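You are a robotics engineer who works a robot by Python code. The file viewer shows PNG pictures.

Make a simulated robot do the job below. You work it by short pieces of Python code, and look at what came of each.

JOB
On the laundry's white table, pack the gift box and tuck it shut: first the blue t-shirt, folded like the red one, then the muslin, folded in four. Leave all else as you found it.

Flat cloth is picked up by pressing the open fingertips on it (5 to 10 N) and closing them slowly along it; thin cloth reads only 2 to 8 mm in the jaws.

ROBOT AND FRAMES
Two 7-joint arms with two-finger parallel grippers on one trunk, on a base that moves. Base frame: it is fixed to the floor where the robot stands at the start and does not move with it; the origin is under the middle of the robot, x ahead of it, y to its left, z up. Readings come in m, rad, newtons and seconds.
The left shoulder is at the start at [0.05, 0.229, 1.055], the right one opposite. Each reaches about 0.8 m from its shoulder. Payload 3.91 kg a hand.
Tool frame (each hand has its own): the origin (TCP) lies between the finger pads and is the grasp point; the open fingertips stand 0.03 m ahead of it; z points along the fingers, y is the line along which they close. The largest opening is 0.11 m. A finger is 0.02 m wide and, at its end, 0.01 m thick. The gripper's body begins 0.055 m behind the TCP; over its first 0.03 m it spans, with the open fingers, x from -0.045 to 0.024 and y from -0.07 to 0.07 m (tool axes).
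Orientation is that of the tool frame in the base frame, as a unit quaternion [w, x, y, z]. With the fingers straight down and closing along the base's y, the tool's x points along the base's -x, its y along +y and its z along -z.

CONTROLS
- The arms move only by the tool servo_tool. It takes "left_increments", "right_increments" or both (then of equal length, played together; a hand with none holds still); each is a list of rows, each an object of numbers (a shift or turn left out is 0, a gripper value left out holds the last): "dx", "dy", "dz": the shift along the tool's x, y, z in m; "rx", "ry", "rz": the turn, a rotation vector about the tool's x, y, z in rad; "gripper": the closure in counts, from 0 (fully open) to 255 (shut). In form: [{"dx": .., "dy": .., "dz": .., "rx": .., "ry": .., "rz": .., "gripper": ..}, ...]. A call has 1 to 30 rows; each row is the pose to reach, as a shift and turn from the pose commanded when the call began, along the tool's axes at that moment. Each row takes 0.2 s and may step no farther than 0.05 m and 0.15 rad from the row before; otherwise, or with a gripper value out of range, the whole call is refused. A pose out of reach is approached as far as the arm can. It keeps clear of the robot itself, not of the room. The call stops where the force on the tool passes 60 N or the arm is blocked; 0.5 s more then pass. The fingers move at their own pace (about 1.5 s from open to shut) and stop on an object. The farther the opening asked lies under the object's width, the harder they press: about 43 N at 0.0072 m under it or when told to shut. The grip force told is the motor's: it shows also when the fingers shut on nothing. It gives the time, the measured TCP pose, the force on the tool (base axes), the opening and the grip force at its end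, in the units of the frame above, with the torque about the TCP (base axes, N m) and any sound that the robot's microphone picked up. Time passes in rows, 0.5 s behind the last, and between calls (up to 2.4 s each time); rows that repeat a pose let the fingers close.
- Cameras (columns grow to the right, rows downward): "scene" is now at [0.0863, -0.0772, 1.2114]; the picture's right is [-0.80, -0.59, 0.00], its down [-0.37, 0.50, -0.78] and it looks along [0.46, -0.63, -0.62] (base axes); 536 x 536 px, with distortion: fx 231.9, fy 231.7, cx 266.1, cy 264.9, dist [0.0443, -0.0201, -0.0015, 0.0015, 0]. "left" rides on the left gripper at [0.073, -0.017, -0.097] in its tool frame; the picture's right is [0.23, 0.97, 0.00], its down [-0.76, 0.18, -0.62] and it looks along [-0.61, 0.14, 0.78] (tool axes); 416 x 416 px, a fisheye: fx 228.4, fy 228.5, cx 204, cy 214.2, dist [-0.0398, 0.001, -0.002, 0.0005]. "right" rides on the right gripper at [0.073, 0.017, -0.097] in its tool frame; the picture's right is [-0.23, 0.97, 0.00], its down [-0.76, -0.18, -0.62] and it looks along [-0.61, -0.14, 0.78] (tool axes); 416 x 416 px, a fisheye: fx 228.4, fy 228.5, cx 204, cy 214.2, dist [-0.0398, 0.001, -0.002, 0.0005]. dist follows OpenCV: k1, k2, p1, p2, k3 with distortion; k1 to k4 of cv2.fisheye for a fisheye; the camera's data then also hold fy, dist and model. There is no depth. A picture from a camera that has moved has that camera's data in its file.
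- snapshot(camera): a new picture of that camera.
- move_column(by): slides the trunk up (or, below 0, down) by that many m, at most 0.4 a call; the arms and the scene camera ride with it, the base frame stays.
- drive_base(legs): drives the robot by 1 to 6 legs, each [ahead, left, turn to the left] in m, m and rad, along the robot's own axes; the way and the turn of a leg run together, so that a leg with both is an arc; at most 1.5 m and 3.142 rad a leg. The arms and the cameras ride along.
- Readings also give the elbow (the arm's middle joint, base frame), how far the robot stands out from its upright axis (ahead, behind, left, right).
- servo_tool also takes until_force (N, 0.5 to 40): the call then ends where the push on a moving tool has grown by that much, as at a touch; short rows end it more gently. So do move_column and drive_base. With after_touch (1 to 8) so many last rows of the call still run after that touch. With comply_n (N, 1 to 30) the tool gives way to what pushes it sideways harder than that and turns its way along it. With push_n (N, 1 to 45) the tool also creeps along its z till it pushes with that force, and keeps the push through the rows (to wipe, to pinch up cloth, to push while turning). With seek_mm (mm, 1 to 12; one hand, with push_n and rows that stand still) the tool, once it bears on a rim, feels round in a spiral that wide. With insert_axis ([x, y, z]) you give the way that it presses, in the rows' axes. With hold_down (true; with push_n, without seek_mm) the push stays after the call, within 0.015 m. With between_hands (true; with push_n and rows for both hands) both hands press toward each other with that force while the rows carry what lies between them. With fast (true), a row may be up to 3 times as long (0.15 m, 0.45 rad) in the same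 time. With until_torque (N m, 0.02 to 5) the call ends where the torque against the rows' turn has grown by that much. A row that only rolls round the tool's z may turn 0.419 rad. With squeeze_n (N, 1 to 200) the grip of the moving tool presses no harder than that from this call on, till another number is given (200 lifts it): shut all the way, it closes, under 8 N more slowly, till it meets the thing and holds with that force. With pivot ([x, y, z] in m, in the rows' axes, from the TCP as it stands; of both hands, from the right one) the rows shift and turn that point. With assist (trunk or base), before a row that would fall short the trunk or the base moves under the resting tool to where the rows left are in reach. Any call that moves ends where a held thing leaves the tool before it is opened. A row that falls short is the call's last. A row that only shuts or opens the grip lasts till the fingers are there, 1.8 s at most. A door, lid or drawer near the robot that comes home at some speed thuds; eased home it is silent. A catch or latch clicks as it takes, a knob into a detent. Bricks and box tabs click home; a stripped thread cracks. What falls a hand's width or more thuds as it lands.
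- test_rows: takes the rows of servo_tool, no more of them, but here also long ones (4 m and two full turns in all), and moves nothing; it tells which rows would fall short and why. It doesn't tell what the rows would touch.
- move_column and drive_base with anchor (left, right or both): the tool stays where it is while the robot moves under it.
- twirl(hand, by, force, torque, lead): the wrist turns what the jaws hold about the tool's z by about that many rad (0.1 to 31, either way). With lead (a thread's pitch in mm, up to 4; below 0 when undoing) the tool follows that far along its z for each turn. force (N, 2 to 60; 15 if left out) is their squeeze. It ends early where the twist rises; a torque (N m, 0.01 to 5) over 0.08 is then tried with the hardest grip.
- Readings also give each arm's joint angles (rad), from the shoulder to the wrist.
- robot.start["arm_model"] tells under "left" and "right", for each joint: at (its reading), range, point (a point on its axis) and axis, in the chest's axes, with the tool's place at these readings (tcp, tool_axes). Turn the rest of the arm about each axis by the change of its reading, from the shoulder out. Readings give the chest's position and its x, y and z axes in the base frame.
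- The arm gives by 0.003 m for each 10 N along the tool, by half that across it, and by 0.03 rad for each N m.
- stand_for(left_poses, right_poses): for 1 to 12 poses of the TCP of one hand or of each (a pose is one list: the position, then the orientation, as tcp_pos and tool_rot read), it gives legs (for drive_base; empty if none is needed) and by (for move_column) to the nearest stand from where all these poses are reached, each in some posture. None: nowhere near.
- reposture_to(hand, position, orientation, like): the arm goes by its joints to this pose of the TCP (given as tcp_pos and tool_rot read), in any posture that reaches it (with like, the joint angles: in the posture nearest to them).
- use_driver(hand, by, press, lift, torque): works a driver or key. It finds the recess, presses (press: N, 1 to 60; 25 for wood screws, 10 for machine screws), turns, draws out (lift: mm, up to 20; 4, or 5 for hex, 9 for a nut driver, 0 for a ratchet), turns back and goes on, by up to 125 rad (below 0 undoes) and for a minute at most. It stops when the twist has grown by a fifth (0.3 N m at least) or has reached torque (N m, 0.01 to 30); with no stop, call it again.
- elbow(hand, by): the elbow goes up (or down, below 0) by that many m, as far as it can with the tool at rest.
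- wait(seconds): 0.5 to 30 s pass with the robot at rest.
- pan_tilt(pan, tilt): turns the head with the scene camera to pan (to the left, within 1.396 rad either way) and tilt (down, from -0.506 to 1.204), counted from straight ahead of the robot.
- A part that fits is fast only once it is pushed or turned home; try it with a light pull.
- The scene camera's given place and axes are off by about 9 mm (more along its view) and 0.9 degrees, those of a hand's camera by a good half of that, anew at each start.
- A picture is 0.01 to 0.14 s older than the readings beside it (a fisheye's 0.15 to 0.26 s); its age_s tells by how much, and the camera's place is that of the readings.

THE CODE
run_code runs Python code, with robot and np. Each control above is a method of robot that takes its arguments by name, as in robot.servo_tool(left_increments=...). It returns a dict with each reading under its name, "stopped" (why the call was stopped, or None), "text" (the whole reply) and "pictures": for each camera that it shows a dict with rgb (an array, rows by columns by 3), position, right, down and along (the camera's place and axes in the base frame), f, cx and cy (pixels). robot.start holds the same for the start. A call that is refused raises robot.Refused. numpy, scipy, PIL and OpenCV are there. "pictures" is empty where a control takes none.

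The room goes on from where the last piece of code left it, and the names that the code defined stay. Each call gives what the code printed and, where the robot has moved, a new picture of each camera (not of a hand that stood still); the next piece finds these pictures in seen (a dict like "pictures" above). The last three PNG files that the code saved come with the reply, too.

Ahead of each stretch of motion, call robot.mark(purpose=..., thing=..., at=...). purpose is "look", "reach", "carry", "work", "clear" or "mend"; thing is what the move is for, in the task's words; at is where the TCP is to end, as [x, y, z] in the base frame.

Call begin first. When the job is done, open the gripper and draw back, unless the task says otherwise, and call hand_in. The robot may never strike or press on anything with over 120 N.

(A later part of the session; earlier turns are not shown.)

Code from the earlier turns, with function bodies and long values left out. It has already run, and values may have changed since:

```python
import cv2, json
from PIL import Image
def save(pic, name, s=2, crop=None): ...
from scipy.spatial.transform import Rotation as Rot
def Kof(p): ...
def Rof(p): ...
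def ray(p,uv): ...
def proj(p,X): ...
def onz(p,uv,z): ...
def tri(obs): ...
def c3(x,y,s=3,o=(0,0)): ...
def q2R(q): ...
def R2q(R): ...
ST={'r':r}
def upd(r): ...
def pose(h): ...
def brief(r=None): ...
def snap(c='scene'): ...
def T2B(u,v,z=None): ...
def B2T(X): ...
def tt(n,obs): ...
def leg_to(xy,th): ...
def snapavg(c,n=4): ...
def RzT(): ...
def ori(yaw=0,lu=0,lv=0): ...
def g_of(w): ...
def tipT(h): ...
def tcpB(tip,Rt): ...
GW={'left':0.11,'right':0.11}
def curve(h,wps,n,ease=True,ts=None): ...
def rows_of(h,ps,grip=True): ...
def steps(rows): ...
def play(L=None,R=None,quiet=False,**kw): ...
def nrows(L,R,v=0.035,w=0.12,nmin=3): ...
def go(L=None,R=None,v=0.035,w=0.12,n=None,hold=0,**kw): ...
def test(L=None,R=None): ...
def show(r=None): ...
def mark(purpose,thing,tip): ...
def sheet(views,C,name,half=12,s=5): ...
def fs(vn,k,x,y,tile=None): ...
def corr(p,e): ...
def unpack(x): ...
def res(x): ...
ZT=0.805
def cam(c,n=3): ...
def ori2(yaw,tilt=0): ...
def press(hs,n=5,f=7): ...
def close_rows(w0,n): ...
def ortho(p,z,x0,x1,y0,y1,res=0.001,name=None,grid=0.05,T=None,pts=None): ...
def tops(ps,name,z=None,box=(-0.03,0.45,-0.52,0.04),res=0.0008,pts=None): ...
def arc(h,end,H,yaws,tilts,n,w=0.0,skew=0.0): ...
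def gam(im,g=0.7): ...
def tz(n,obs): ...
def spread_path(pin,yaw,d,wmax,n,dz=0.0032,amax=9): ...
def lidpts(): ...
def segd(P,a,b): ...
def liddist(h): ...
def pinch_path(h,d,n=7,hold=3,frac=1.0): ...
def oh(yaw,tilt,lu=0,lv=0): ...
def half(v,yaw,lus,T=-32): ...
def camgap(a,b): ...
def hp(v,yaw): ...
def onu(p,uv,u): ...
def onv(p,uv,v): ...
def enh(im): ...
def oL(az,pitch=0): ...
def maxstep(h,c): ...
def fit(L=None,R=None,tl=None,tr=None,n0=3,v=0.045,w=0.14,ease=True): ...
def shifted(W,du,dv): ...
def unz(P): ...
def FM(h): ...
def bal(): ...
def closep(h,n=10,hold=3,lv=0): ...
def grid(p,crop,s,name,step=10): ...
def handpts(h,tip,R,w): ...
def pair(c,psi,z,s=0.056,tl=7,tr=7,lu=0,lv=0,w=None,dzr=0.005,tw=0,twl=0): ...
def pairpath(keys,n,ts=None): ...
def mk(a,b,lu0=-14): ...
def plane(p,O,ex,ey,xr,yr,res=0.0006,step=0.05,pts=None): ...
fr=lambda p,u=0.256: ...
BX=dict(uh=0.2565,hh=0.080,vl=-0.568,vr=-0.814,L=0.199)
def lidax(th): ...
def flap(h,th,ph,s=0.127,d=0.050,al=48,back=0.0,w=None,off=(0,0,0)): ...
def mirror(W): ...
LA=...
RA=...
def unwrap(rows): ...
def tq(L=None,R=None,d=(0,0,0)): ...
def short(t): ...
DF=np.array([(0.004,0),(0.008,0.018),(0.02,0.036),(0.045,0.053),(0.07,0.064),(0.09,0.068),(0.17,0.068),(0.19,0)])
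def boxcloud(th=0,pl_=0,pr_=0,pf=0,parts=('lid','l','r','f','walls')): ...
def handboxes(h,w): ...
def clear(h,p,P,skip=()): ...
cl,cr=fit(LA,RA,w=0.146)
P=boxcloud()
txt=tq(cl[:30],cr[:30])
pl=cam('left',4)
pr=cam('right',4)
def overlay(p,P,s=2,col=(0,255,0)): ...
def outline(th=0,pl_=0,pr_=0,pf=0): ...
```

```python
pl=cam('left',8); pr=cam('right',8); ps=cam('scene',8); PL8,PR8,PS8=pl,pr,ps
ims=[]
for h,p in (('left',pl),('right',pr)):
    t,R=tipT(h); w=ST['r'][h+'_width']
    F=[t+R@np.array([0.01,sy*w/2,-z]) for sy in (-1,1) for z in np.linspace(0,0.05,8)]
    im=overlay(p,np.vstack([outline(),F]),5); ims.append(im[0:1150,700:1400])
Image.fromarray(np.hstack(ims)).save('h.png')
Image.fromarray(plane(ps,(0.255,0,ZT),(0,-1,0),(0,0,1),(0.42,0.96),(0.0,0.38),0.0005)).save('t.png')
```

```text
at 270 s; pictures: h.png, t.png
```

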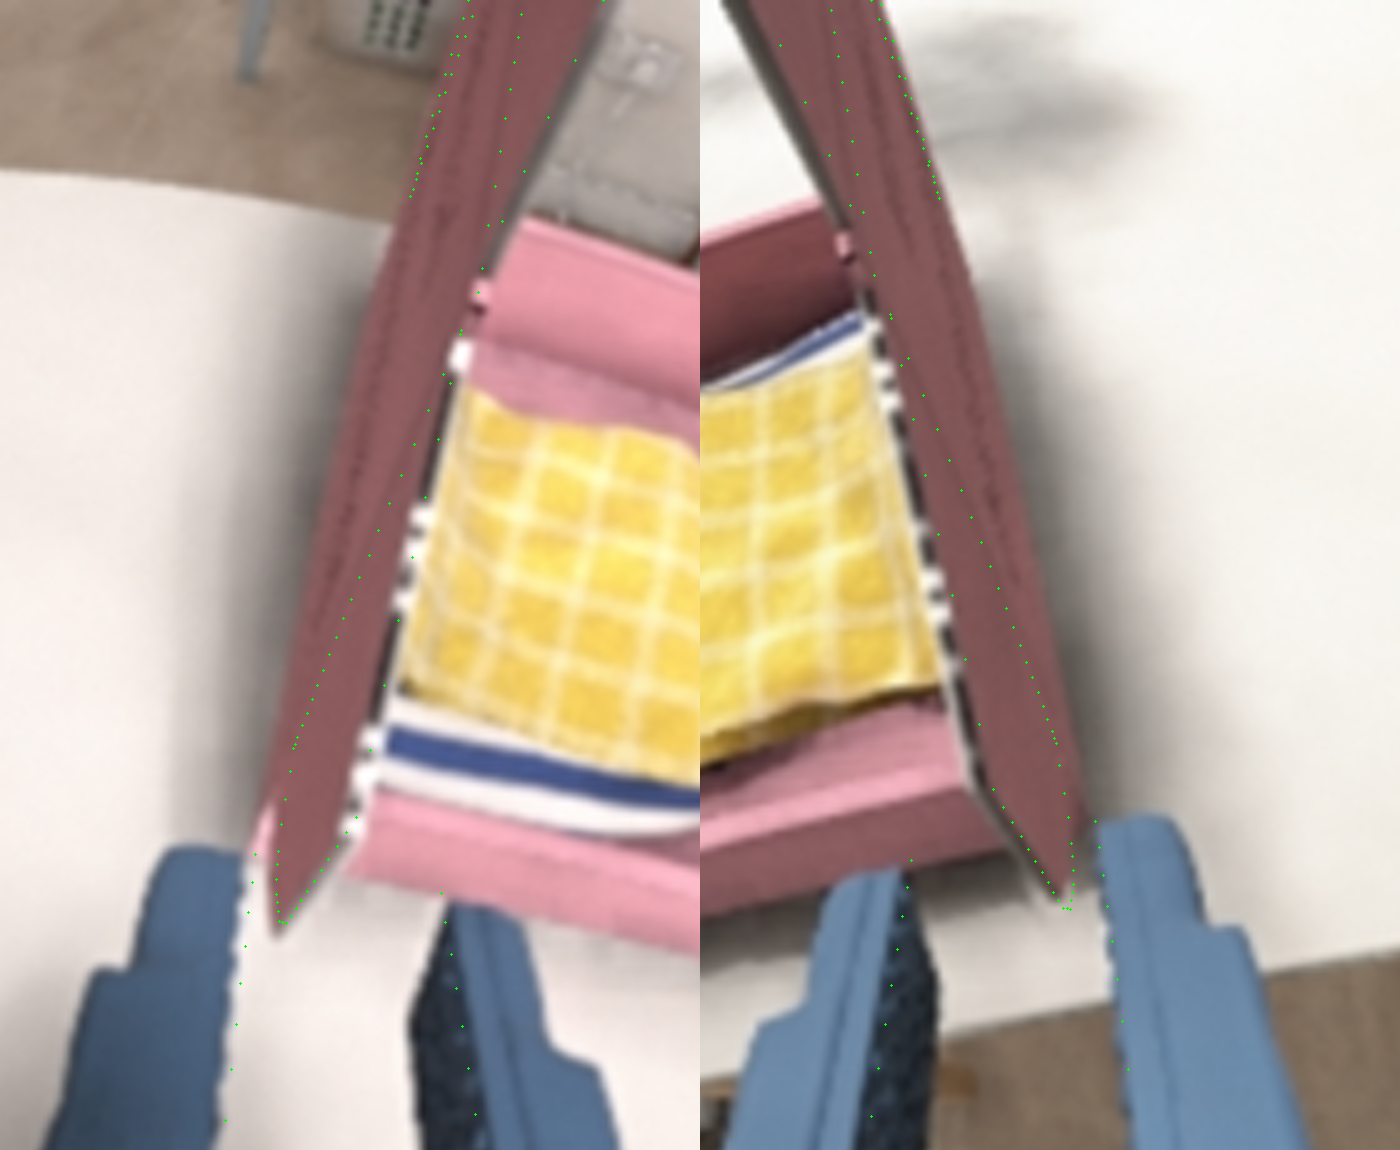

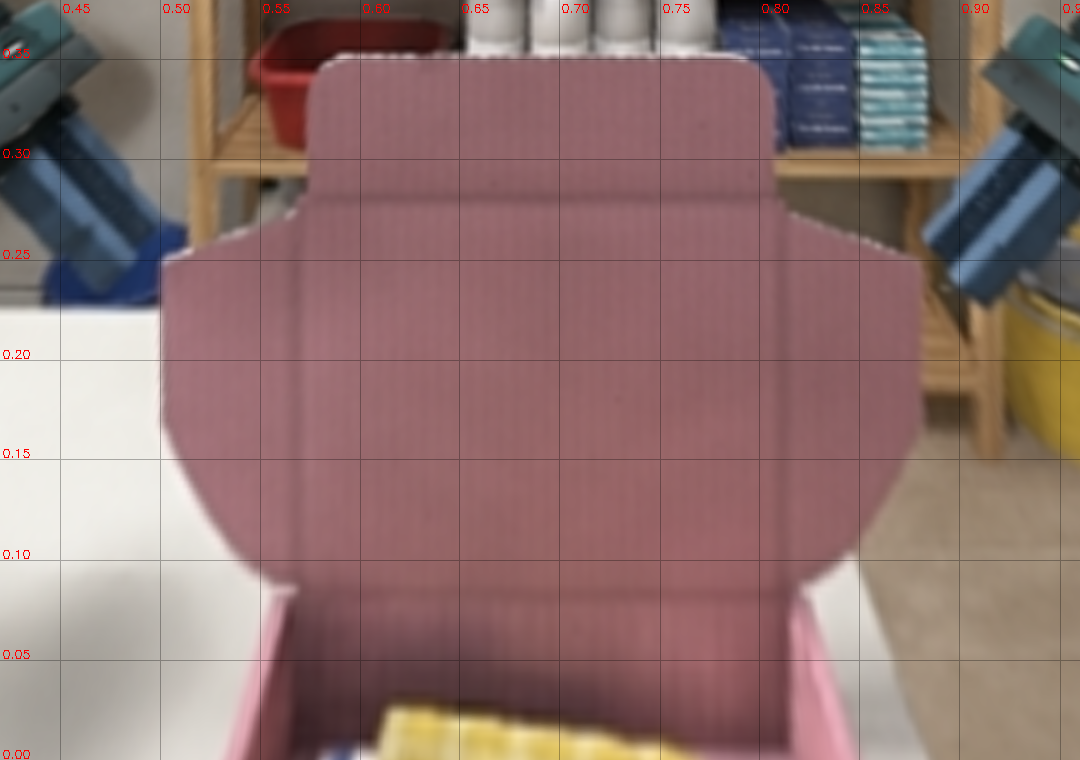

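```python
OFF={'left':(-0.0005,0,0),'right':(-0.002,0,0)}
def fp(h,th,ph,w=0.006,back=0.0,s=0.121,d=0.044,al=48): return flap(h,th,ph,s=s,d=d,al=al,back=back,w=w,off=OFF[h])
print(clear('left',fp('left',0,130),boxcloud(0,125,70,parts=('lid','f','r','walls'))))
L=[fp('left',0,0,w=0.024,back=0.02),fp('left',0,0,w=0.024)]; R=[fp('right',0,0,w=0.024,back=0.02),fp('right',0,0,w=0.024)]
cl,cr=fit(L,R,v=0.018)
cl+=[fp('left',0,0,w=0.006)]*3; cr+=[fp('right',0,0,w=0.006)]*3
mark('reach','gift box',cl[-1][0])
play(cl,cr)
Z={h:FM(h) for h in ('left','right')}
def sm(n,k=0.5):
    t=np.arange(1,n+1)/n; return (1-k)*t+k*(0.5-0.5*np.cos(np.pi*t))
cl=[fp('left',0,130*t) for t in sm(21,0.4)]; cr=[fp('right',0,72*t) for t in sm(21,0.4)]
print(maxstep('left',cl)); txt=tq(cl,cr); print(txt)
def dFM():
    for h in ('left','right'):
        F,M=FM(h); print(h,'dF',(F-Z[h][0]).round(1),'dM',(M-Z[h][1]).round(3),'w',ST['r'][h+'_width'])
if 'every row' in txt:
    mark('work','gift box',cl[-1][0])
    play(cl,cr); dFM()
    pl=cam('left',4); pr=cam('right',4); ps=cam('scene',6)
    Image.fromarray(np.hstack([overlay(p,outline(0,125,66)) for p in (pl,pr)])).save('h.png')
    Image.fromarray(overlay(ps,outline(0,125,66),4)[500:1450,600:1550]).save('s.png')
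```

```text
(0.0195, 'body')
rows 4
t 272.4 stopped None chest z 1.1867
  left tip [ 0.256  -0.5246  1.0056] z [-0.   -0.67 -0.74] F(T) [ 0.4  0.4 -0.2] w 0.0059 gf 0.0 elb [-0.03 -0.29  1.18] q [ 1.52  0.66 -1.54  1.04 -0.9   1.31 -1.3 ]
  right tip [ 0.2553 -0.8583  1.0058] z [-0.    0.67 -0.74] F(T) [ 0.3 -0.3  0.2] w 0.0053 gf 0.6 elb [-0.03 -1.09  1.23] q [ 1.76  0.63 -2.03  1.04 -0.51  1.19 -1.46]
  >> left joints allow a turn about the tool's z of: [1.745, -4.712]
  >> right joints allow a turn about the tool's z of: [4.712, -1.571]
(np.float64(0.008493136553417789), 0.13264939661121872)
every row is in reach
t 277.2 stopped None chest z 1.1858
  left tip [ 0.2224 -0.5962  1.0059] z [ 0.51  0.43 -0.74] F(T) [-0.1  1.5  0.4] w 0.0061 gf 0.3 elb [ 0.02 -0.41  1.23] q [ 1.74  0.22 -1.83  1.57 -2.05  1.69  2.05]
  right tip [ 0.2123 -0.8279  1.0059] z [ 0.64  0.2  -0.74] F(T) [-0.5 -1.9  0.8] w 0.0055 gf 0.8 elb [-0.07 -1.12  1.28] q [ 2.    0.75 -2.15  2.   -2.13  0.8   1.23]
  >> left joints allow a turn about the tool's z of: [5.061, -1.222]
  >> right joints allow a turn about the tool's z of: [2.094, -4.538]
left dF [-0.5  1.1  0.6] dM [ 0.046 -0.036  0.06 ] w 0.0061
right dF [-0.8 -1.6  0.6] dM [0.043 0.027 0.03 ] w 0.0055
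at 278 s; pictures: scene, right, left, h.png, s.png
```

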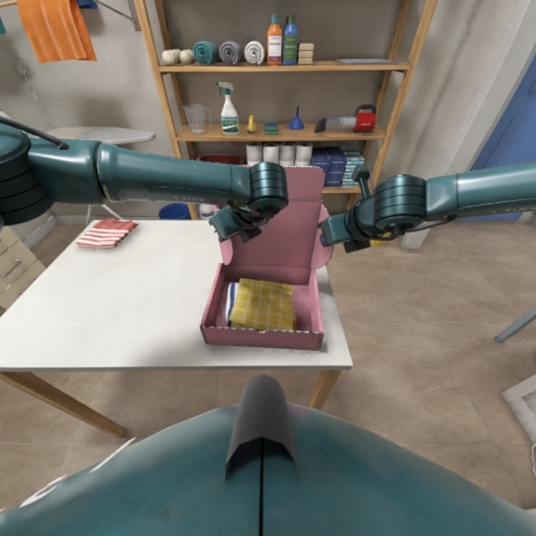

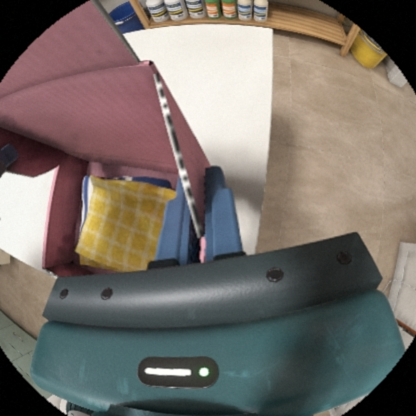

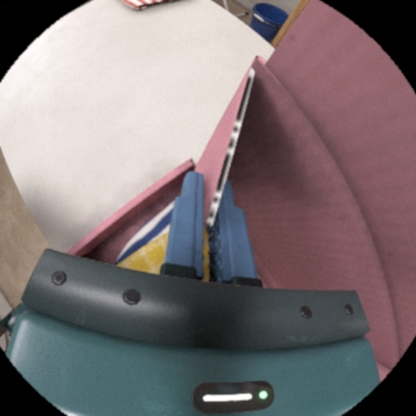

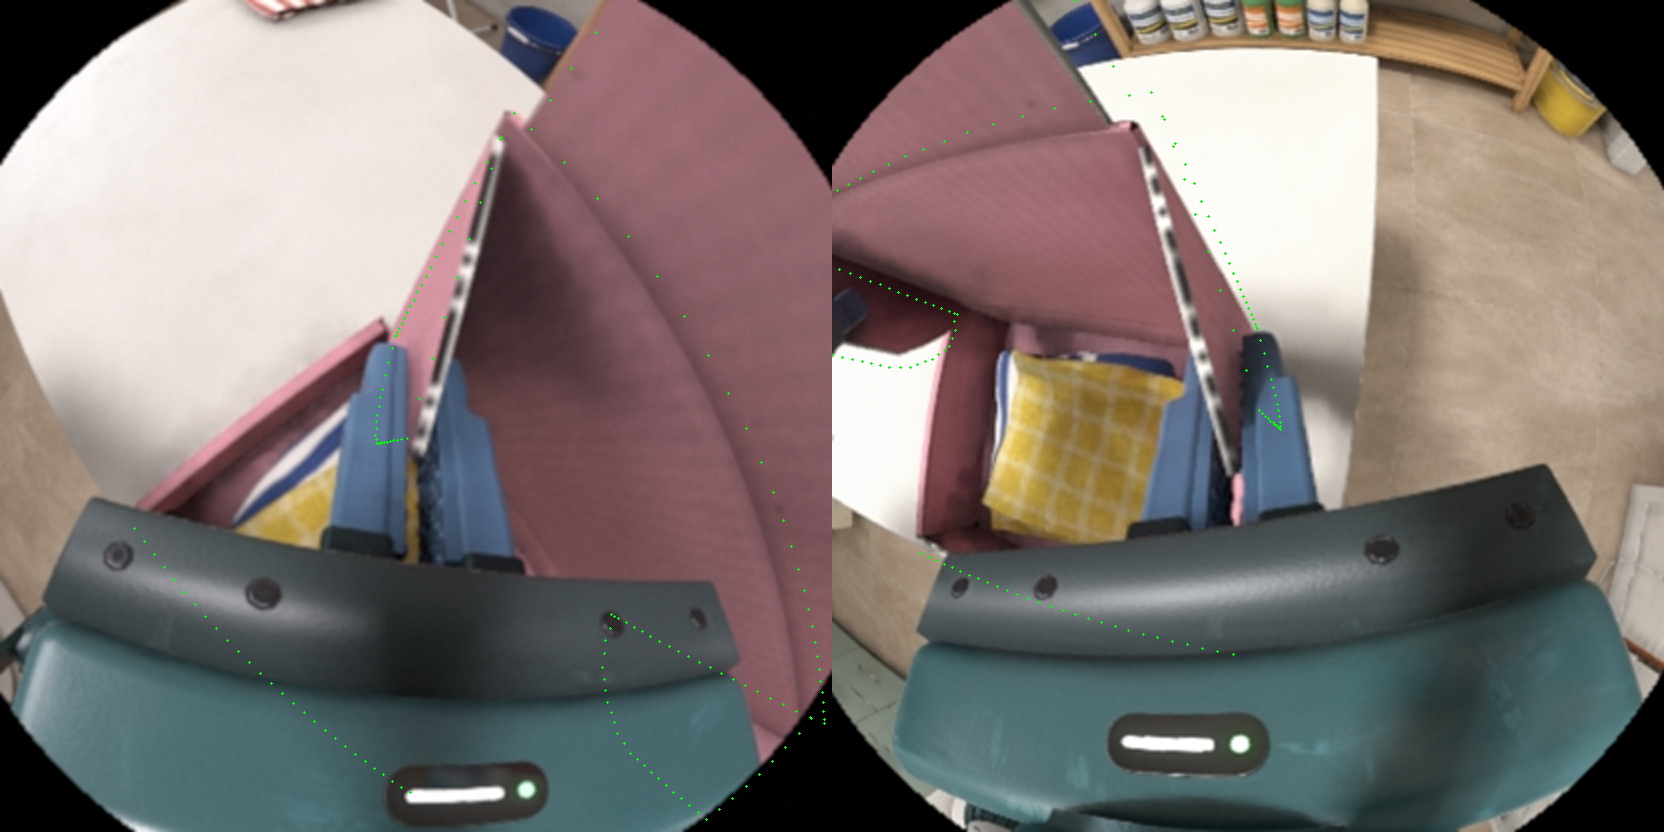

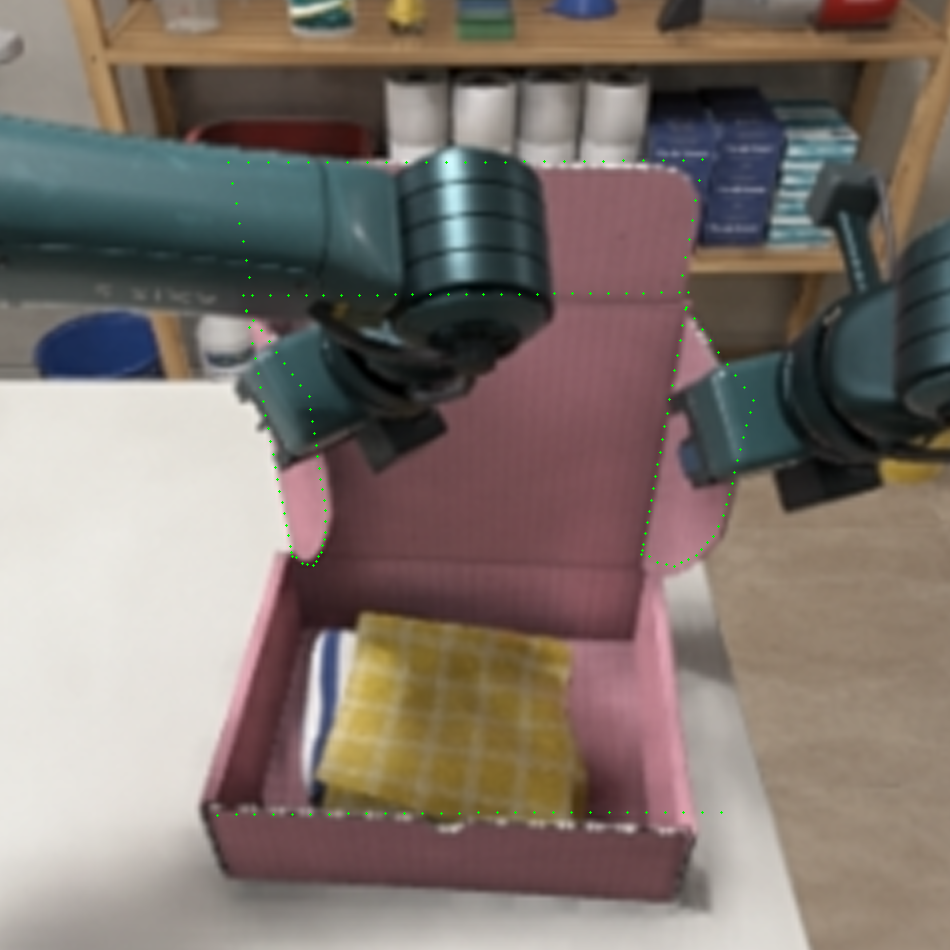

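```python
ps=cam('scene',10); pl=cam('left',6); pr=cam('right',6)
tops([PS8,ps],'t.png',z=ZT+0.079,box=(0.0,0.30,-0.88,-0.50),res=0.0005)
def toT(p,px,h): return B2T(onz(p,px,ZT+h)[0])-[0,0,ZT]
print(tz('L crease top',[(pl,(254,57)),(ps,(212.5,199))]))
print(tz('R crease top',[(pr,(151,61)),(ps,(321.5,200))]))
Image.fromarray(np.hstack([grid(pl,(160,30,300,260),5,None),grid(pr,(110,30,250,260),5,None)])).save('h.png')
```

```text
L crease top [ 0.252  -0.5714  0.2808] [0.0024, 0.0024]
[ 0.252  -0.5714  0.2808]
R crease top [ 0.248  -0.8122  0.2779] [0.0001, 0.0001]
[ 0.248  -0.8122  0.2779]
at 278 s; pictures: t.png, h.png
```

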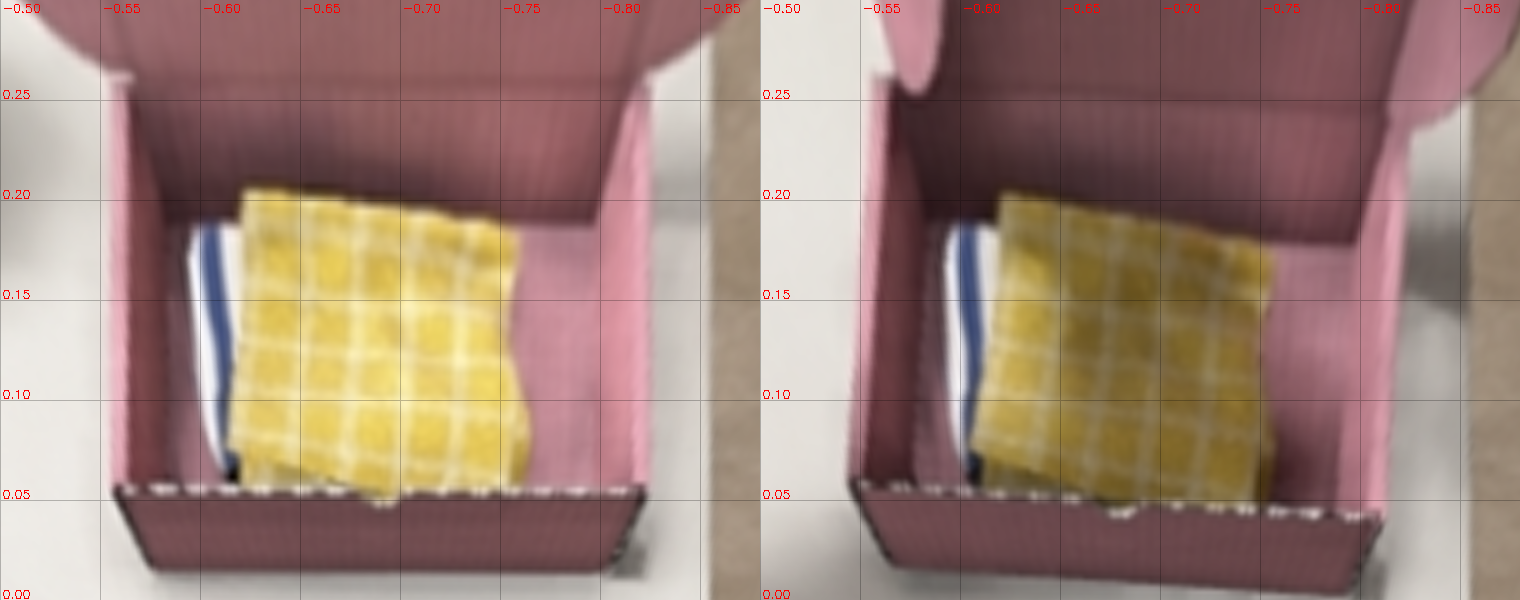

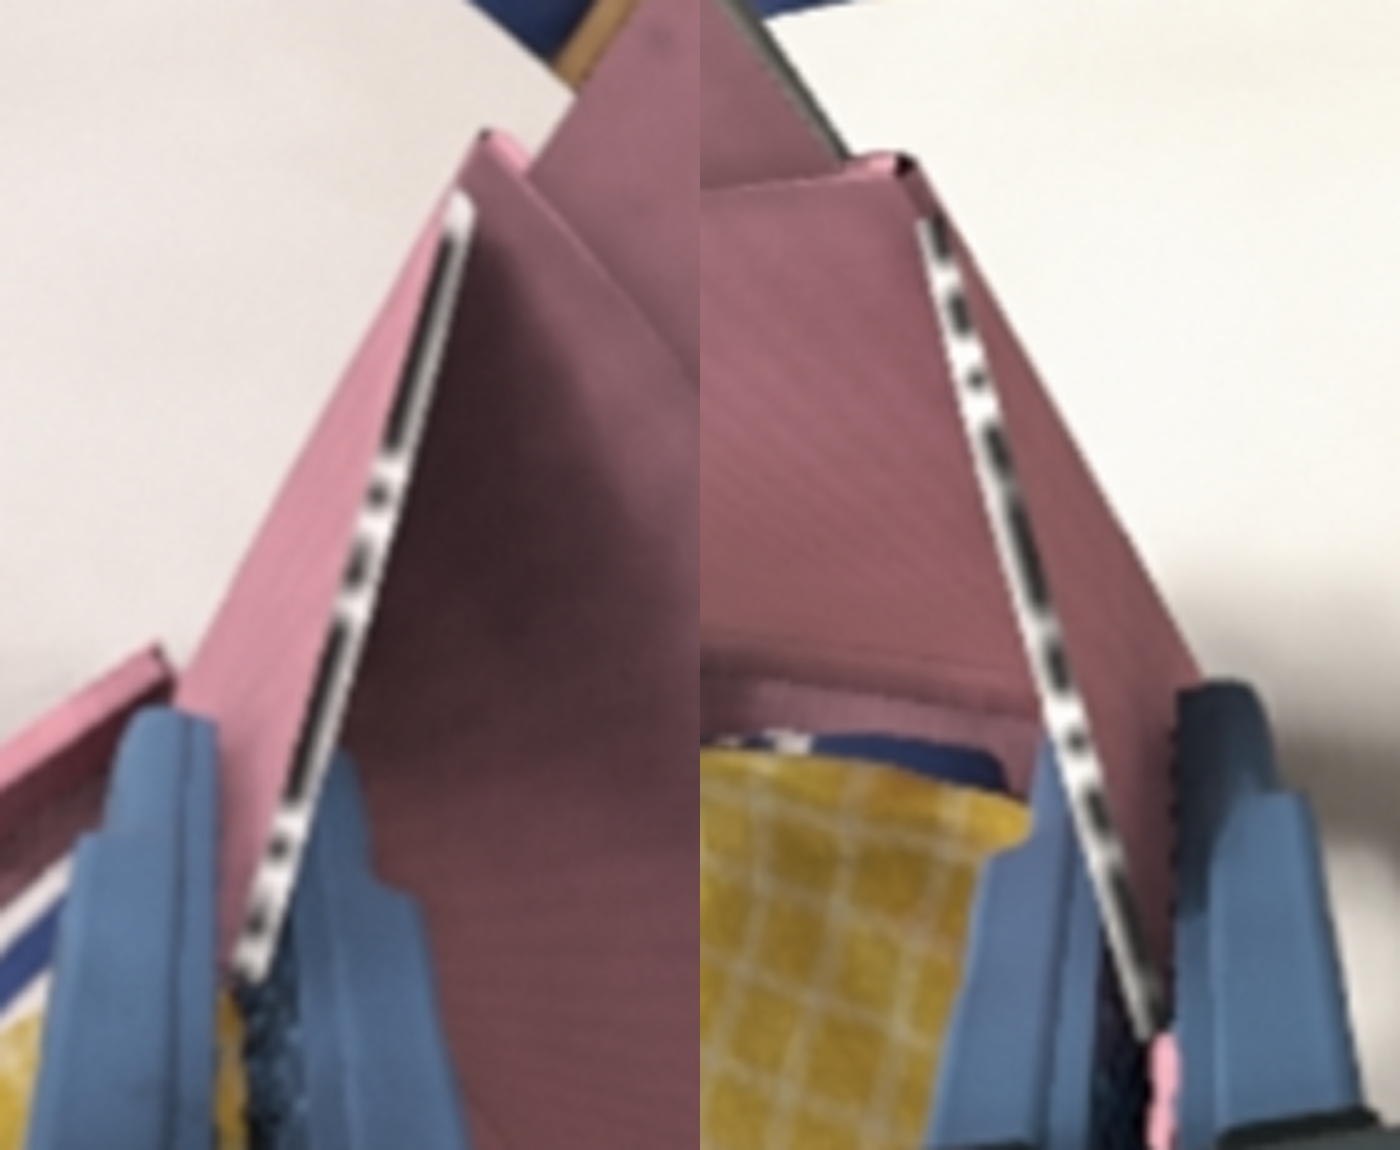

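```python
n=8; T=sm(n,0.5)
cl=[fp('left',0,130-25*t,w=0.006+0.03*min(1,1.6*t)) for t in T]
def offr(t): return np.array([-0.002-0.006*t,0.001*t,0])
cr=[flap('right',0,72+26*t,s=0.121,d=0.044,w=0.006,off=offr(t)) for t in T]
txt=tq(cl,cr); print(txt)
if 'every row' in txt:
    play(cl,cr); dFM()
    pl=cam('left',4); pr=cam('right',4); ps=cam('scene',6)
    Image.fromarray(np.hstack([overlay(p,outline(0,95,92)) for p in (pl,pr)])).save('h.png')
    Image.fromarray(overlay(ps,outline(0,95,92),4)[500:1450,600:1550]).save('s.png')
```

```text
every row is in reach
t 279.5 stopped None chest z 1.1847
  left tip [ 0.2139 -0.5793  1.006 ] z [ 0.65  0.17 -0.74] F(T) [0.  1.  0.2] w 0.0365 gf 0.6 elb [-0.01 -0.33  1.24] q [ 1.78  0.48 -1.86  1.88 -2.19  1.43  1.77]
  right tip [ 0.2045 -0.807   1.0062] z [ 0.66 -0.09 -0.75] F(T) [-0.8 -0.4  0. ] w 0.0059 gf 1.8 elb [-0.02 -1.05  1.28] q [ 1.95  0.51 -2.06  1.97 -2.15  1.22  1.77]
  >> left joints allow a turn about the tool's z of: [5.061, -1.745]
  >> right joints allow a turn about the tool's z of: [1.92, -5.061]
left dF [-0.3  0.6  0.4] dM [ 0.072 -0.047  0.03 ] w 0.0365
right dF [-1.1 -0.1 -0.2] dM [0.098 0.08  0.12 ] w 0.0059
at 280 s; pictures: scene, right, left, h.png, s.png
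```

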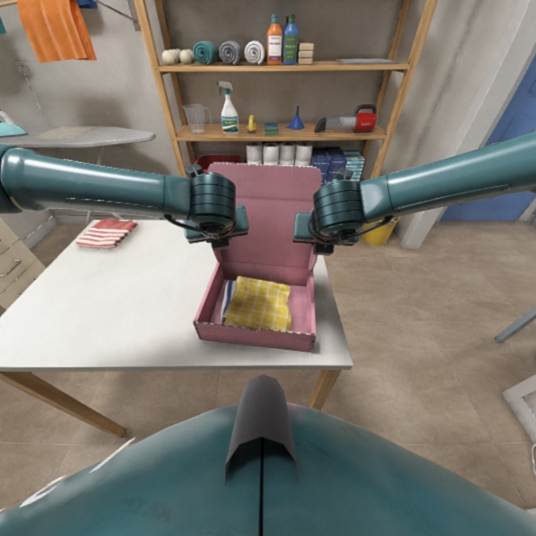

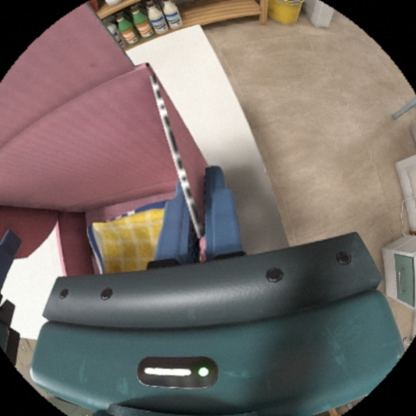

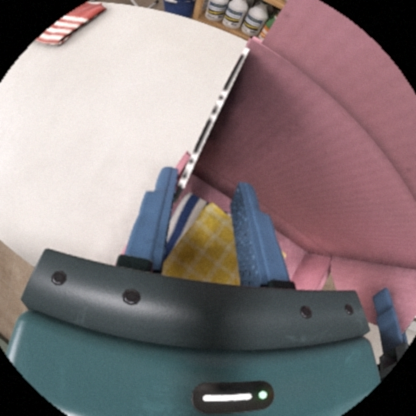

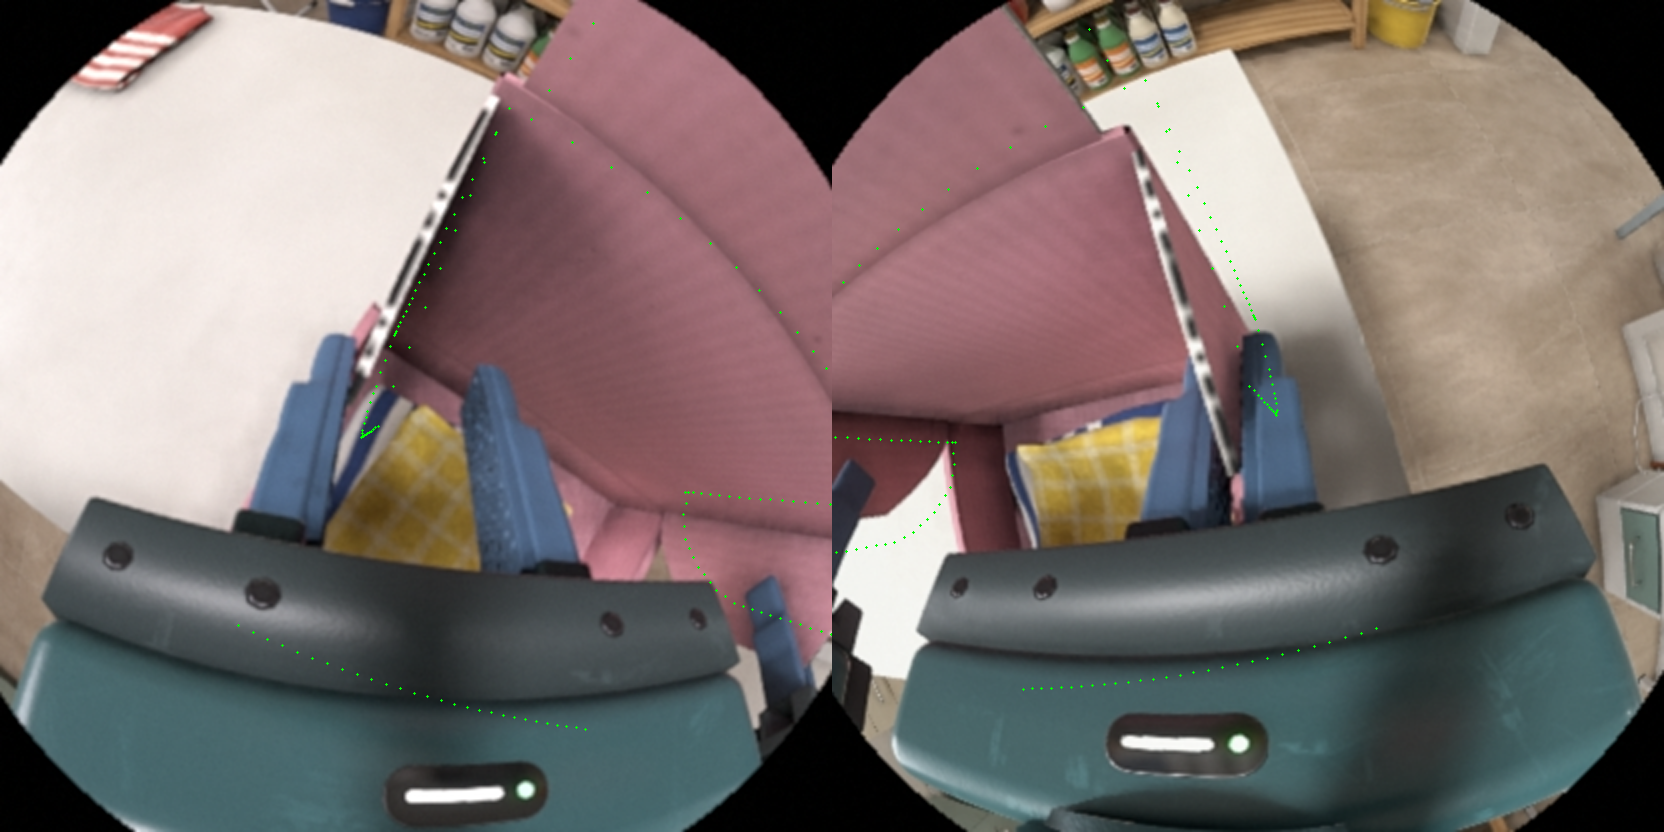

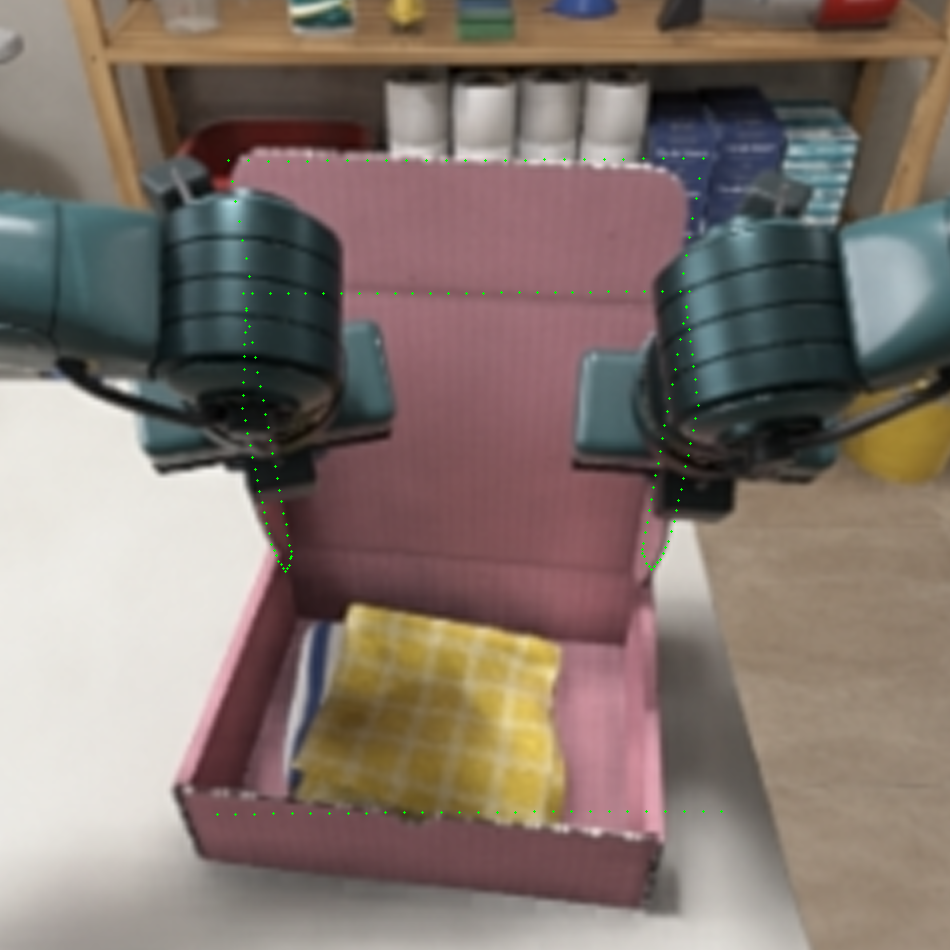

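```python
ps=cam('scene',10); pl=cam('left',6); pr=cam('right',6)
tops([PS8,ps],'t.png',z=ZT+0.079,box=(0.0,0.30,-0.88,-0.50),res=0.0005)
DF=np.array([(0.003,0),(0.006,0.013),(0.016,0.028),(0.036,0.043),(0.063,0.058),(0.086,0.067),(0.17,0.067),(0.19,0)])
HC=np.array([0.2555,-0.691,0.]); BX['uh']=0.2555
def BP(p,B):
    "place a nominal pose or point list with box pose B=(du,dv,yaw deg)"
    Rz=Rot.from_euler('z',B[2],degrees=True).as_matrix(); t=np.array([B[0],B[1],0.])
    if isinstance(p,tuple): return (HC+t+Rz@(np.array(p[0])-HC),Rz@p[1],p[2])
    return HC+t+(np.array(p)-HC)@Rz.T
print(toT(pl,(250,38),0.279),toT(pr,(147,64),0.279))
def vgrip(th,ph,lean,w,r=0.043,v=-0.70,gap=0.0):
    "right hand; near finger's inner tip edge on the front flap's outer face"
    es,en=lidax(th); p=np.radians(ph); ef=np.cos(p)*es+np.sin(p)*en; nf=np.sin(p)*es-np.cos(p)*en
    C=np.array([BX['uh'],v,ZT+BX['hh']])+0.199*es; R=oh(-90,0,lean); y=R[:,1]*np.sign(R[0,1])  # toward +u
    E=C+r*ef+(0.001+gap)*nf
    E=E+nf*max(0,0.010*(y@nf))           # the outer tip edge touches first while the flap still rises
    U=E+w*y; up=-(U-C)@en-0.001          # far finger's height over the lid
    return (E+w/2*y,R,w),up,(U-C)@es
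for ph,lean in ((0,-5),(30,-12),(60,-22),(80,-25),(100,-24),(114,-20)):
    p,up,s_=vgrip(48,ph,lean,0.048); print(ph,p[0].round(3),round(up,4),round(s_,3))
FL=[flap('left',t,p) for t,p in ((0,97),(16,97),(32,96),(48,92))]; FR=[flap('right',t,p) for t,p in ((0,97),(16,97),(32,96),(48,92))]
VR=[flap('right',48,92,back=0.05),(np.array([0.02,-0.83,1.03]),oh(-150,-40),None),(np.array([0.04,-0.74,1.09]),oh(-100,-5,-10),None)]+[vgrip(48,ph,lean,0.048)[0] for ph,lean in ((0,-5),(60,-22),(114,-20))]
for dz in (-0.12,-0.14,-0.16,-0.18):
    print(dz,short(tq(FL+[FL[-1]]*len(VR),FR+VR,(0,0,dz))))
    print('   ',short(tq(FL+[FL[-1]]*len(VR)+[flap('left',48,92,back=0.07),(np.array([0.05,-0.50,0.98]),oh(150,-50),None)],FR+VR+[VR[-1],vgrip(74,114,-46,0.048)[0]],(0,0,dz))))
```

```text
[ 0.266  -0.5628  0.279 ] [ 0.2423 -0.8072  0.279 ]
0 [ 0.105 -0.7    1.055] 0.0424 0.01
30 [ 0.09  -0.7    1.037] 0.0207 0.012
60 [ 0.088 -0.7    1.015] 0.0058 0.002
80 [ 0.095 -0.7    1.003] 0.001 -0.01
100 [ 0.106 -0.7    0.992] 0.0003 -0.026
114 [ 0.116 -0.7    0.986] 0.0017 -0.039
-0.12 left : row 4, 5, 6, 7, 8, 9, 10 (row 4: joint 3, 5 at its end ; short by 0.009 m and 0.052 rad; another posture of the arm reaches the last pose) | right : row 4, 5, 6, 7, 8, 9, 10 (row 4: joint 3, 5 at its end ; short by 0.012 m and 0.07 rad; another posture of the arm reaches the last pose)
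    left : row 4, 5, 6, 7, 8, 9, 10, 11, 12 (row 4: joint 3, 5 at its end ; short by 0.009 m and 0.052 rad; the last pose is in reach with the trunk moved by -0.1 m) | right : row 4, 5, 6, 7, 8, 9, 10, 11 (row 4: joint 3, 5 at its end ; short by 0.012 m and 0.07 rad; another posture of the arm reaches the last pose)
-0.14 left : row 4, 5, 6, 7, 8, 9, 10 (row 4: joint 3, 5 at its end ; short by 0.004 m and 0.017 rad; another posture of the arm reaches the last pose) | right : row 4, 5, 6, 7, 8, 9, 10 (row 4: joint 3, 5 at its end ; short by 0.006 m and 0.035 rad; another posture of the arm reaches the last pose)
    left : row 4, 5, 6, 7, 8, 9, 10, 11, 12 (row 4: joint 3, 5 at its end ; short by 0.004 m and 0.017 rad; the last pose is in reach with the trunk moved by -0.05 m) | right : row 4, 5, 6, 7, 8, 9, 10, 11 (row 4: joint 3, 5 at its end ; short by 0.006 m and 0.035 rad; another posture of the arm reaches the last pose)
-0.16 right : row 5, 6, 7, 8, 9, 10 (row 5: joint 3, 4, 5 at its end ; short by 0.029 m and 0.0 rad; another posture of the arm reaches the last pose)
    left : row 11, 12 (row 11: joint 3, 4 at its end ; short by 0.048 m and 0.0 rad; the last pose is in reach with the trunk moved by -0.05 m) | right : row 5, 6, 7, 8, 9, 10, 11 (row 5: joint 3, 4, 5 at its end ; short by 0.029 m and 0.0 rad; another posture of the arm reaches the last pose)
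-0.18 right : row 5, 6, 7, 8, 9 (row 5: joint 4, 5 at its end ; short by 0.039 m and 0.0 rad; another posture of the arm reaches the last pose)
    left : row 11, 12 (row 11: joint 4, 5 at its end ; short by 0.058 m and 0.0 rad; another posture of the arm reaches the last pose) | right : row 5, 6, 7, 8, 9 (row 5: joint 4, 5 at its end ; short by 0.039 m and 0.0 rad; another posture of the arm reaches the last pose)
at 280 s; pictures: scene, t.png
```

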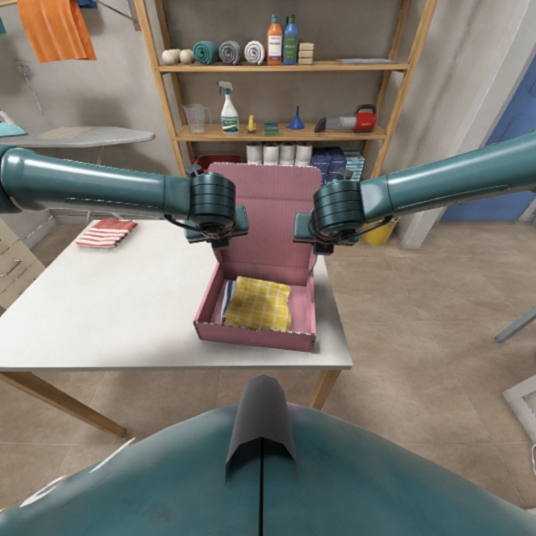

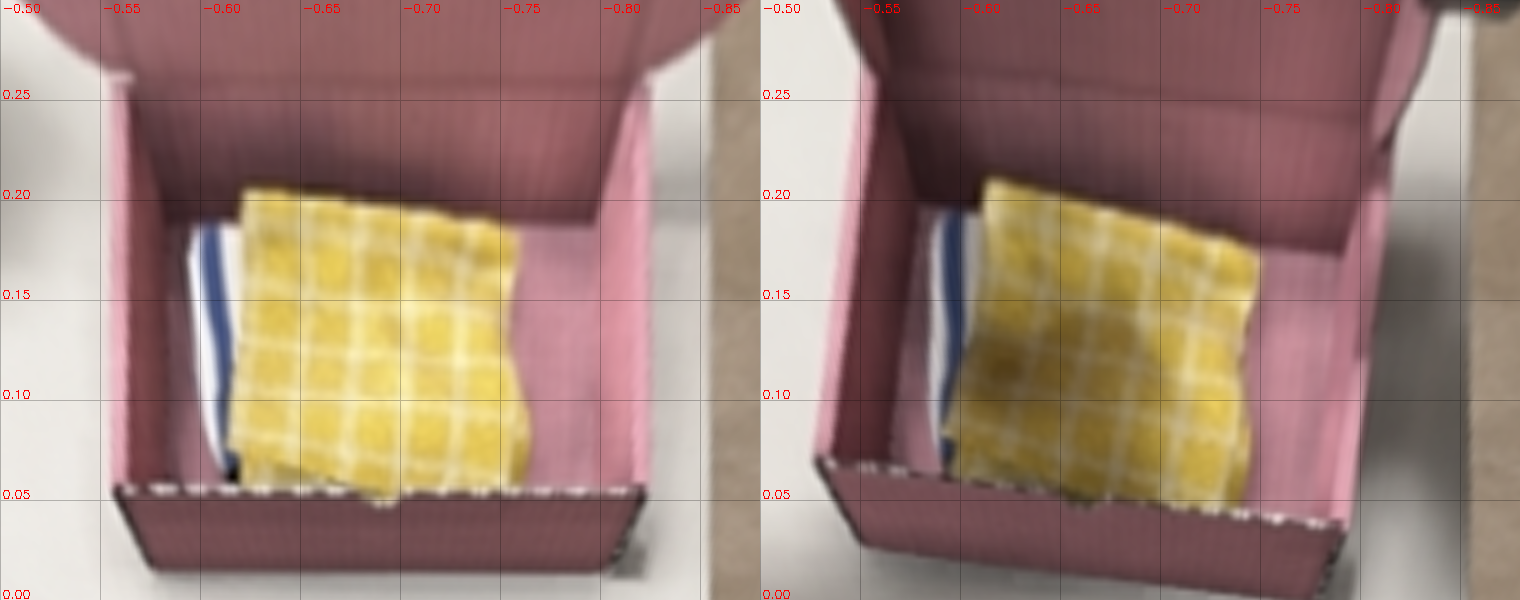

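```python
def fe(h,th,ph,al,w,eng=0.034,back=0.0,se=0.1465):
    "grip given by where the finger axis crosses the flap's outer edge"
    a=np.radians(al); return flap(h,th,ph,s=se-eng*np.sin(a),d=0.067-eng*np.cos(a),al=al,back=back,w=w)
def side(th,w,s=0.14,out=0.0,be=25,flip=1,inn=0.014):
    "right hand across lid and dust flap, from the right"
    es,en=lidax(th); b=np.radians(be); z=np.cos(b)*np.array([0,1,0])-np.sin(b)*es
    x=flip*(np.cos(b)*es+np.sin(b)*np.array([0,1,0])); y=np.cross(z,x)
    O=np.array([BX['uh'],BX['vr'],ZT+BX['hh']])+s*es+0.033*en
    return (O+(inn/np.cos(b)-out)*z,np.c_[x,y,z],w)
def vgrip(th,ph,lean,w,r=0.043,v=-0.72,gap=0.0):
    es,en=lidax(th); p=np.radians(ph); ef=np.cos(p)*es+np.sin(p)*en; nf=np.sin(p)*es-np.cos(p)*en
    C=np.array([BX['uh'],v,ZT+BX['hh']])+0.199*es; R=oh(90,0,lean); y=R[:,1]*np.sign(R[0,1])
    E=C+r*ef+(0.001+gap)*nf; E=E+nf*max(0,0.010*(y@nf))
    return (E+w/2*y,R,w)
B0=(-0.003,0.006,-6.8)
for al in (62,66,70):
  for th in (48,):
    FL=[BP(fe('left',0,97,al,0.01),B0)]+[fe('left',t,p,al,0.001) for t,p in ((16,97),(32,96),(th,94))]
    FR=[BP(fe('right',0,97,al,0.01),B0)]+[fe('right',t,p,al,0.001) for t,p in ((16,97),(32,96),(th,94))]
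    P=boxcloud(th,94,94,0,parts=('lid','f','walls'))
    print(al,th,clear('left',FL[-1],P),clear('left',FL[-1],P,skip=('f',)),short(tq(FL+[fe('left',th,92,al,0.02,back=0.045)],FR+[fe('right',th,92,al,0.02,back=0.045)])))
    for flip in (1,-1):
        print('  side',flip,short(tq(FL+[FL[-1]]*3,FR+[fe('right',th,92,al,0.02,back=0.045),side(th,0.095,out=0.05,flip=flip),side(th,0.095,flip=flip)])))
print(side(48,0.095)[0],side(48,0.095)[1].round(2),FR[-1][1].round(2))
```

```text
62 48 (0.0155, 'cam') (0.0155, 'cam') left : row 4, 5 (row 4: joint 3, 5 at its end ; short by 0.021 m and 0.14 rad; another posture of the arm reaches the last pose) | right : row 4, 5 (row 4: joint 3, 5 at its end ; short by 0.022 m and 0.14 rad; another posture of the arm reaches the last pose)
  side 1 left : row 4, 5, 6, 7 (row 4: joint 3, 5 at its end ; short by 0.021 m and 0.14 rad; another posture of the arm reaches the last pose) | right : row 4, 5, 6, 7 (row 4: joint 3, 5 at its end ; short by 0.022 m and 0.14 rad; another posture of the arm reaches the last pose)
  side -1 left : row 4, 5, 6, 7 (row 4: joint 3, 5 at its end ; short by 0.021 m and 0.14 rad; another posture of the arm reaches the last pose) | right : row 4, 5, 6 (row 4: joint 3, 5 at its end ; short by 0.022 m and 0.14 rad; another posture of the arm reaches the last pose)
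66 48 (0.0083, 'cam') (0.0083, 'cam') left : row 4, 5 (row 4: joint 3, 5 at its end ; short by 0.014 m and 0.087 rad; another posture of the arm reaches the last pose) | right : row 4, 5 (row 4: joint 3, 5 at its end ; short by 0.015 m and 0.105 rad; another posture of the arm reaches the last pose)
  side 1 left : row 4, 5, 6, 7 (row 4: joint 3, 5 at its end ; short by 0.014 m and 0.087 rad; another posture of the arm reaches the last pose) | right : row 4, 5, 6, 7 (row 4: joint 3, 5 at its end ; short by 0.015 m and 0.105 rad; another posture of the arm reaches the last pose)
  side -1 left : row 4, 5, 6, 7 (row 4: joint 3, 5 at its end ; short by 0.014 m and 0.087 rad; another posture of the arm reaches the last pose) | right : row 4, 5, 6 (row 4: joint 3, 5 at its end ; short by 0.015 m and 0.105 rad; another posture of the arm reaches the last pose)
70 48 (0.0034, 'cam') (0.0034, 'cam') left : row 4, 5 (row 4: joint 3, 5 at its end ; short by 0.008 m and 0.052 rad; another posture of the arm reaches the last pose) | right : row 4, 5 (row 4: joint 3, 5 at its end ; short by 0.009 m and 0.052 rad; another posture of the arm reaches the last pose)
  side 1 left : row 4, 5, 6, 7 (row 4: joint 3, 5 at its end ; short by 0.008 m and 0.052 rad; another posture of the arm reaches the last pose) | right : row 4, 5, 6, 7 (row 4: joint 3, 5 at its end ; short by 0.009 m and 0.052 rad; another posture of the arm reaches the last pose)
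  side -1 left : row 4, 5, 6, 7 (row 4: joint 3, 5 at its end ; short by 0.008 m and 0.052 rad; another posture of the arm reaches the last pose) | right : row 4, 5, 6 (row 4: joint 3, 5 at its end ; short by 0.009 m and 0.052 rad; another posture of the arm reaches the last pose)
[ 0.1342 -0.8     0.9498] [[-0.67  0.67  0.31]
 [ 0.42  0.    0.91]
 [ 0.61  0.74 -0.28]] [[ 0.37 -0.05  0.93]
 [-0.07 -1.   -0.02]
 [ 0.93 -0.05 -0.38]]
at 280 s; pictures: scene
```

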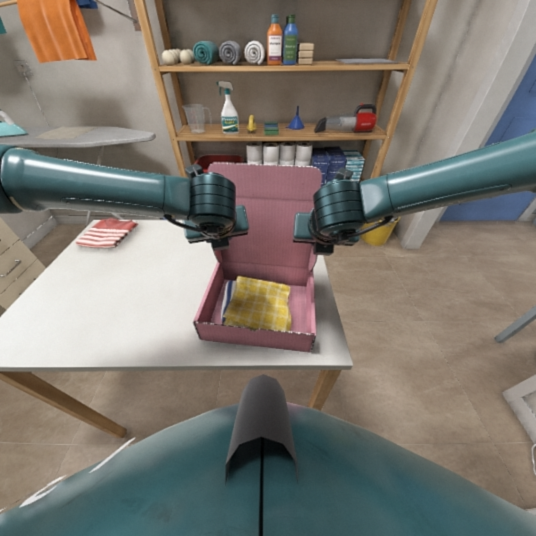

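```python
th=48
def seq(al,th=48,flip=-1):
    FL=[BP(fe('left',0,97,al,0.01),B0)]+[fe('left',t,p,al,0.001) for t,p in ((16,97),(32,96),(th,94))]
    FR=[BP(fe('right',0,97,al,0.01),B0)]+[fe('right',t,p,al,0.001) for t,p in ((16,97),(32,96),(th,94))]
    R2_=[fe('right',th,92,al,0.02,back=0.045),side(th,0.095,out=0.06,flip=flip),side(th,0.095,flip=flip)]
    L3_=[fe('left',th,92,al,0.02,back=0.045),(np.array([0.02,-0.55,1.03]),oh(140,-35),None),vgrip(th,0,-5,0.048),vgrip(th,60,-22,0.048),vgrip(th,114,-20,0.048)]
    R4_=[side(th,0.095,out=0.05,flip=flip)]
    L5_=[vgrip(60,114,-32,0.048),vgrip(74,114,-46,0.048),(np.array([0.07,-0.70,0.89]),oh(90,0,-10),None)]
    L=FL+[FL[-1]]*len(R2_)+L3_+[L3_[-1]]+L5_; R=FR+R2_+[R2_[-1]]*len(L3_)+R4_+[R4_[-1]]*len(L5_)
    return L,R
for al in (64,):
    for flip in (-1,1):
        for dz in (-0.06,-0.08,-0.10,-0.12):
            print(al,flip,dz,short(tq(*seq(al,48,flip),(0,0,dz))))
```

```text
64 -1 -0.06 left : row 9, 10 (row 9: joint 3, 4, 5 at its end ; short by 0.12 m and 0.942 rad; the last pose is in reach with the trunk moved by 0.05 m) | right : row 6 (row 6: joint 3, 4, 5 at its end ; short by 0.08 m and 1.885 rad; another posture of the arm reaches the last pose)
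64 -1 -0.08 left : row 9, 10 (row 9: joint 4 at its end ; short by 0.127 m and 0.977 rad; the last pose is in reach with the trunk moved by 0.05 m) | right : row 6 (row 6: joint 4, 5 at its end ; short by 0.087 m and 2.059 rad; another posture of the arm reaches the last pose)
64 -1 -0.1 left : row 8, 9, 10 (row 8: joint 4 at its end ; short by 0.008 m and 0.0 rad; the last pose is in reach with the trunk moved by 0.05 m) | right : row 5, 6 (row 5: joint 4, 5 at its end ; short by 0.009 m and 0.0 rad; another posture of the arm reaches the last pose)
64 -1 -0.12 left : row 8, 9, 10 (row 8: joint 4, 5 at its end ; short by 0.016 m and 0.017 rad; the last pose is in reach with the trunk moved by -0.1 m) | right : row 5, 6 (row 5: joint 4, 5 at its end ; short by 0.017 m and 0.017 rad; another posture of the arm reaches the last pose)
64 1 -0.06 left : row 9, 10 (row 9: joint 3, 4, 5 at its end ; short by 0.12 m and 0.942 rad; the last pose is in reach with the trunk moved by 0.05 m) | right : row 6, 7, 8, 9, 10, 11, 12, 13, 14, 15, 16 (row 6: joint 3, 4, 5 at its end ; short by 0.088 m and 1.71 rad; another posture of the arm reaches the last pose)
64 1 -0.08 left : row 9, 10 (row 9: joint 4 at its end ; short by 0.127 m and 0.977 rad; the last pose is in reach with the trunk moved by 0.05 m) | right : row 6, 7, 8, 9, 10, 11, 12, 13, 14, 15, 16 (row 6: joint 3, 4, 5 at its end ; short by 0.086 m and 1.693 rad; another posture of the arm reaches the last pose)
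64 1 -0.1 left : row 8, 9, 10 (row 8: joint 4 at its end ; short by 0.008 m and 0.0 rad; the last pose is in reach with the trunk moved by 0.05 m) | right : row 5, 6, 7, 8, 9, 10, 11, 12, 13, 14, 15, 16 (row 5: joint 4, 5 at its end ; short by 0.009 m and 0.0 rad; another posture of the arm reaches the last pose)
64 1 -0.12 left : row 8, 9, 10 (row 8: joint 4, 5 at its end ; short by 0.016 m and 0.017 rad; the last pose is in reach with the trunk moved by -0.1 m) | right : row 5, 6, 7, 8, 9, 10, 11, 12, 13, 14, 15, 16 (row 5: joint 4, 5 at its end ; short by 0.017 m and 0.017 rad; another posture of the arm reaches the last pose)
at 280 s; pictures: scene
```

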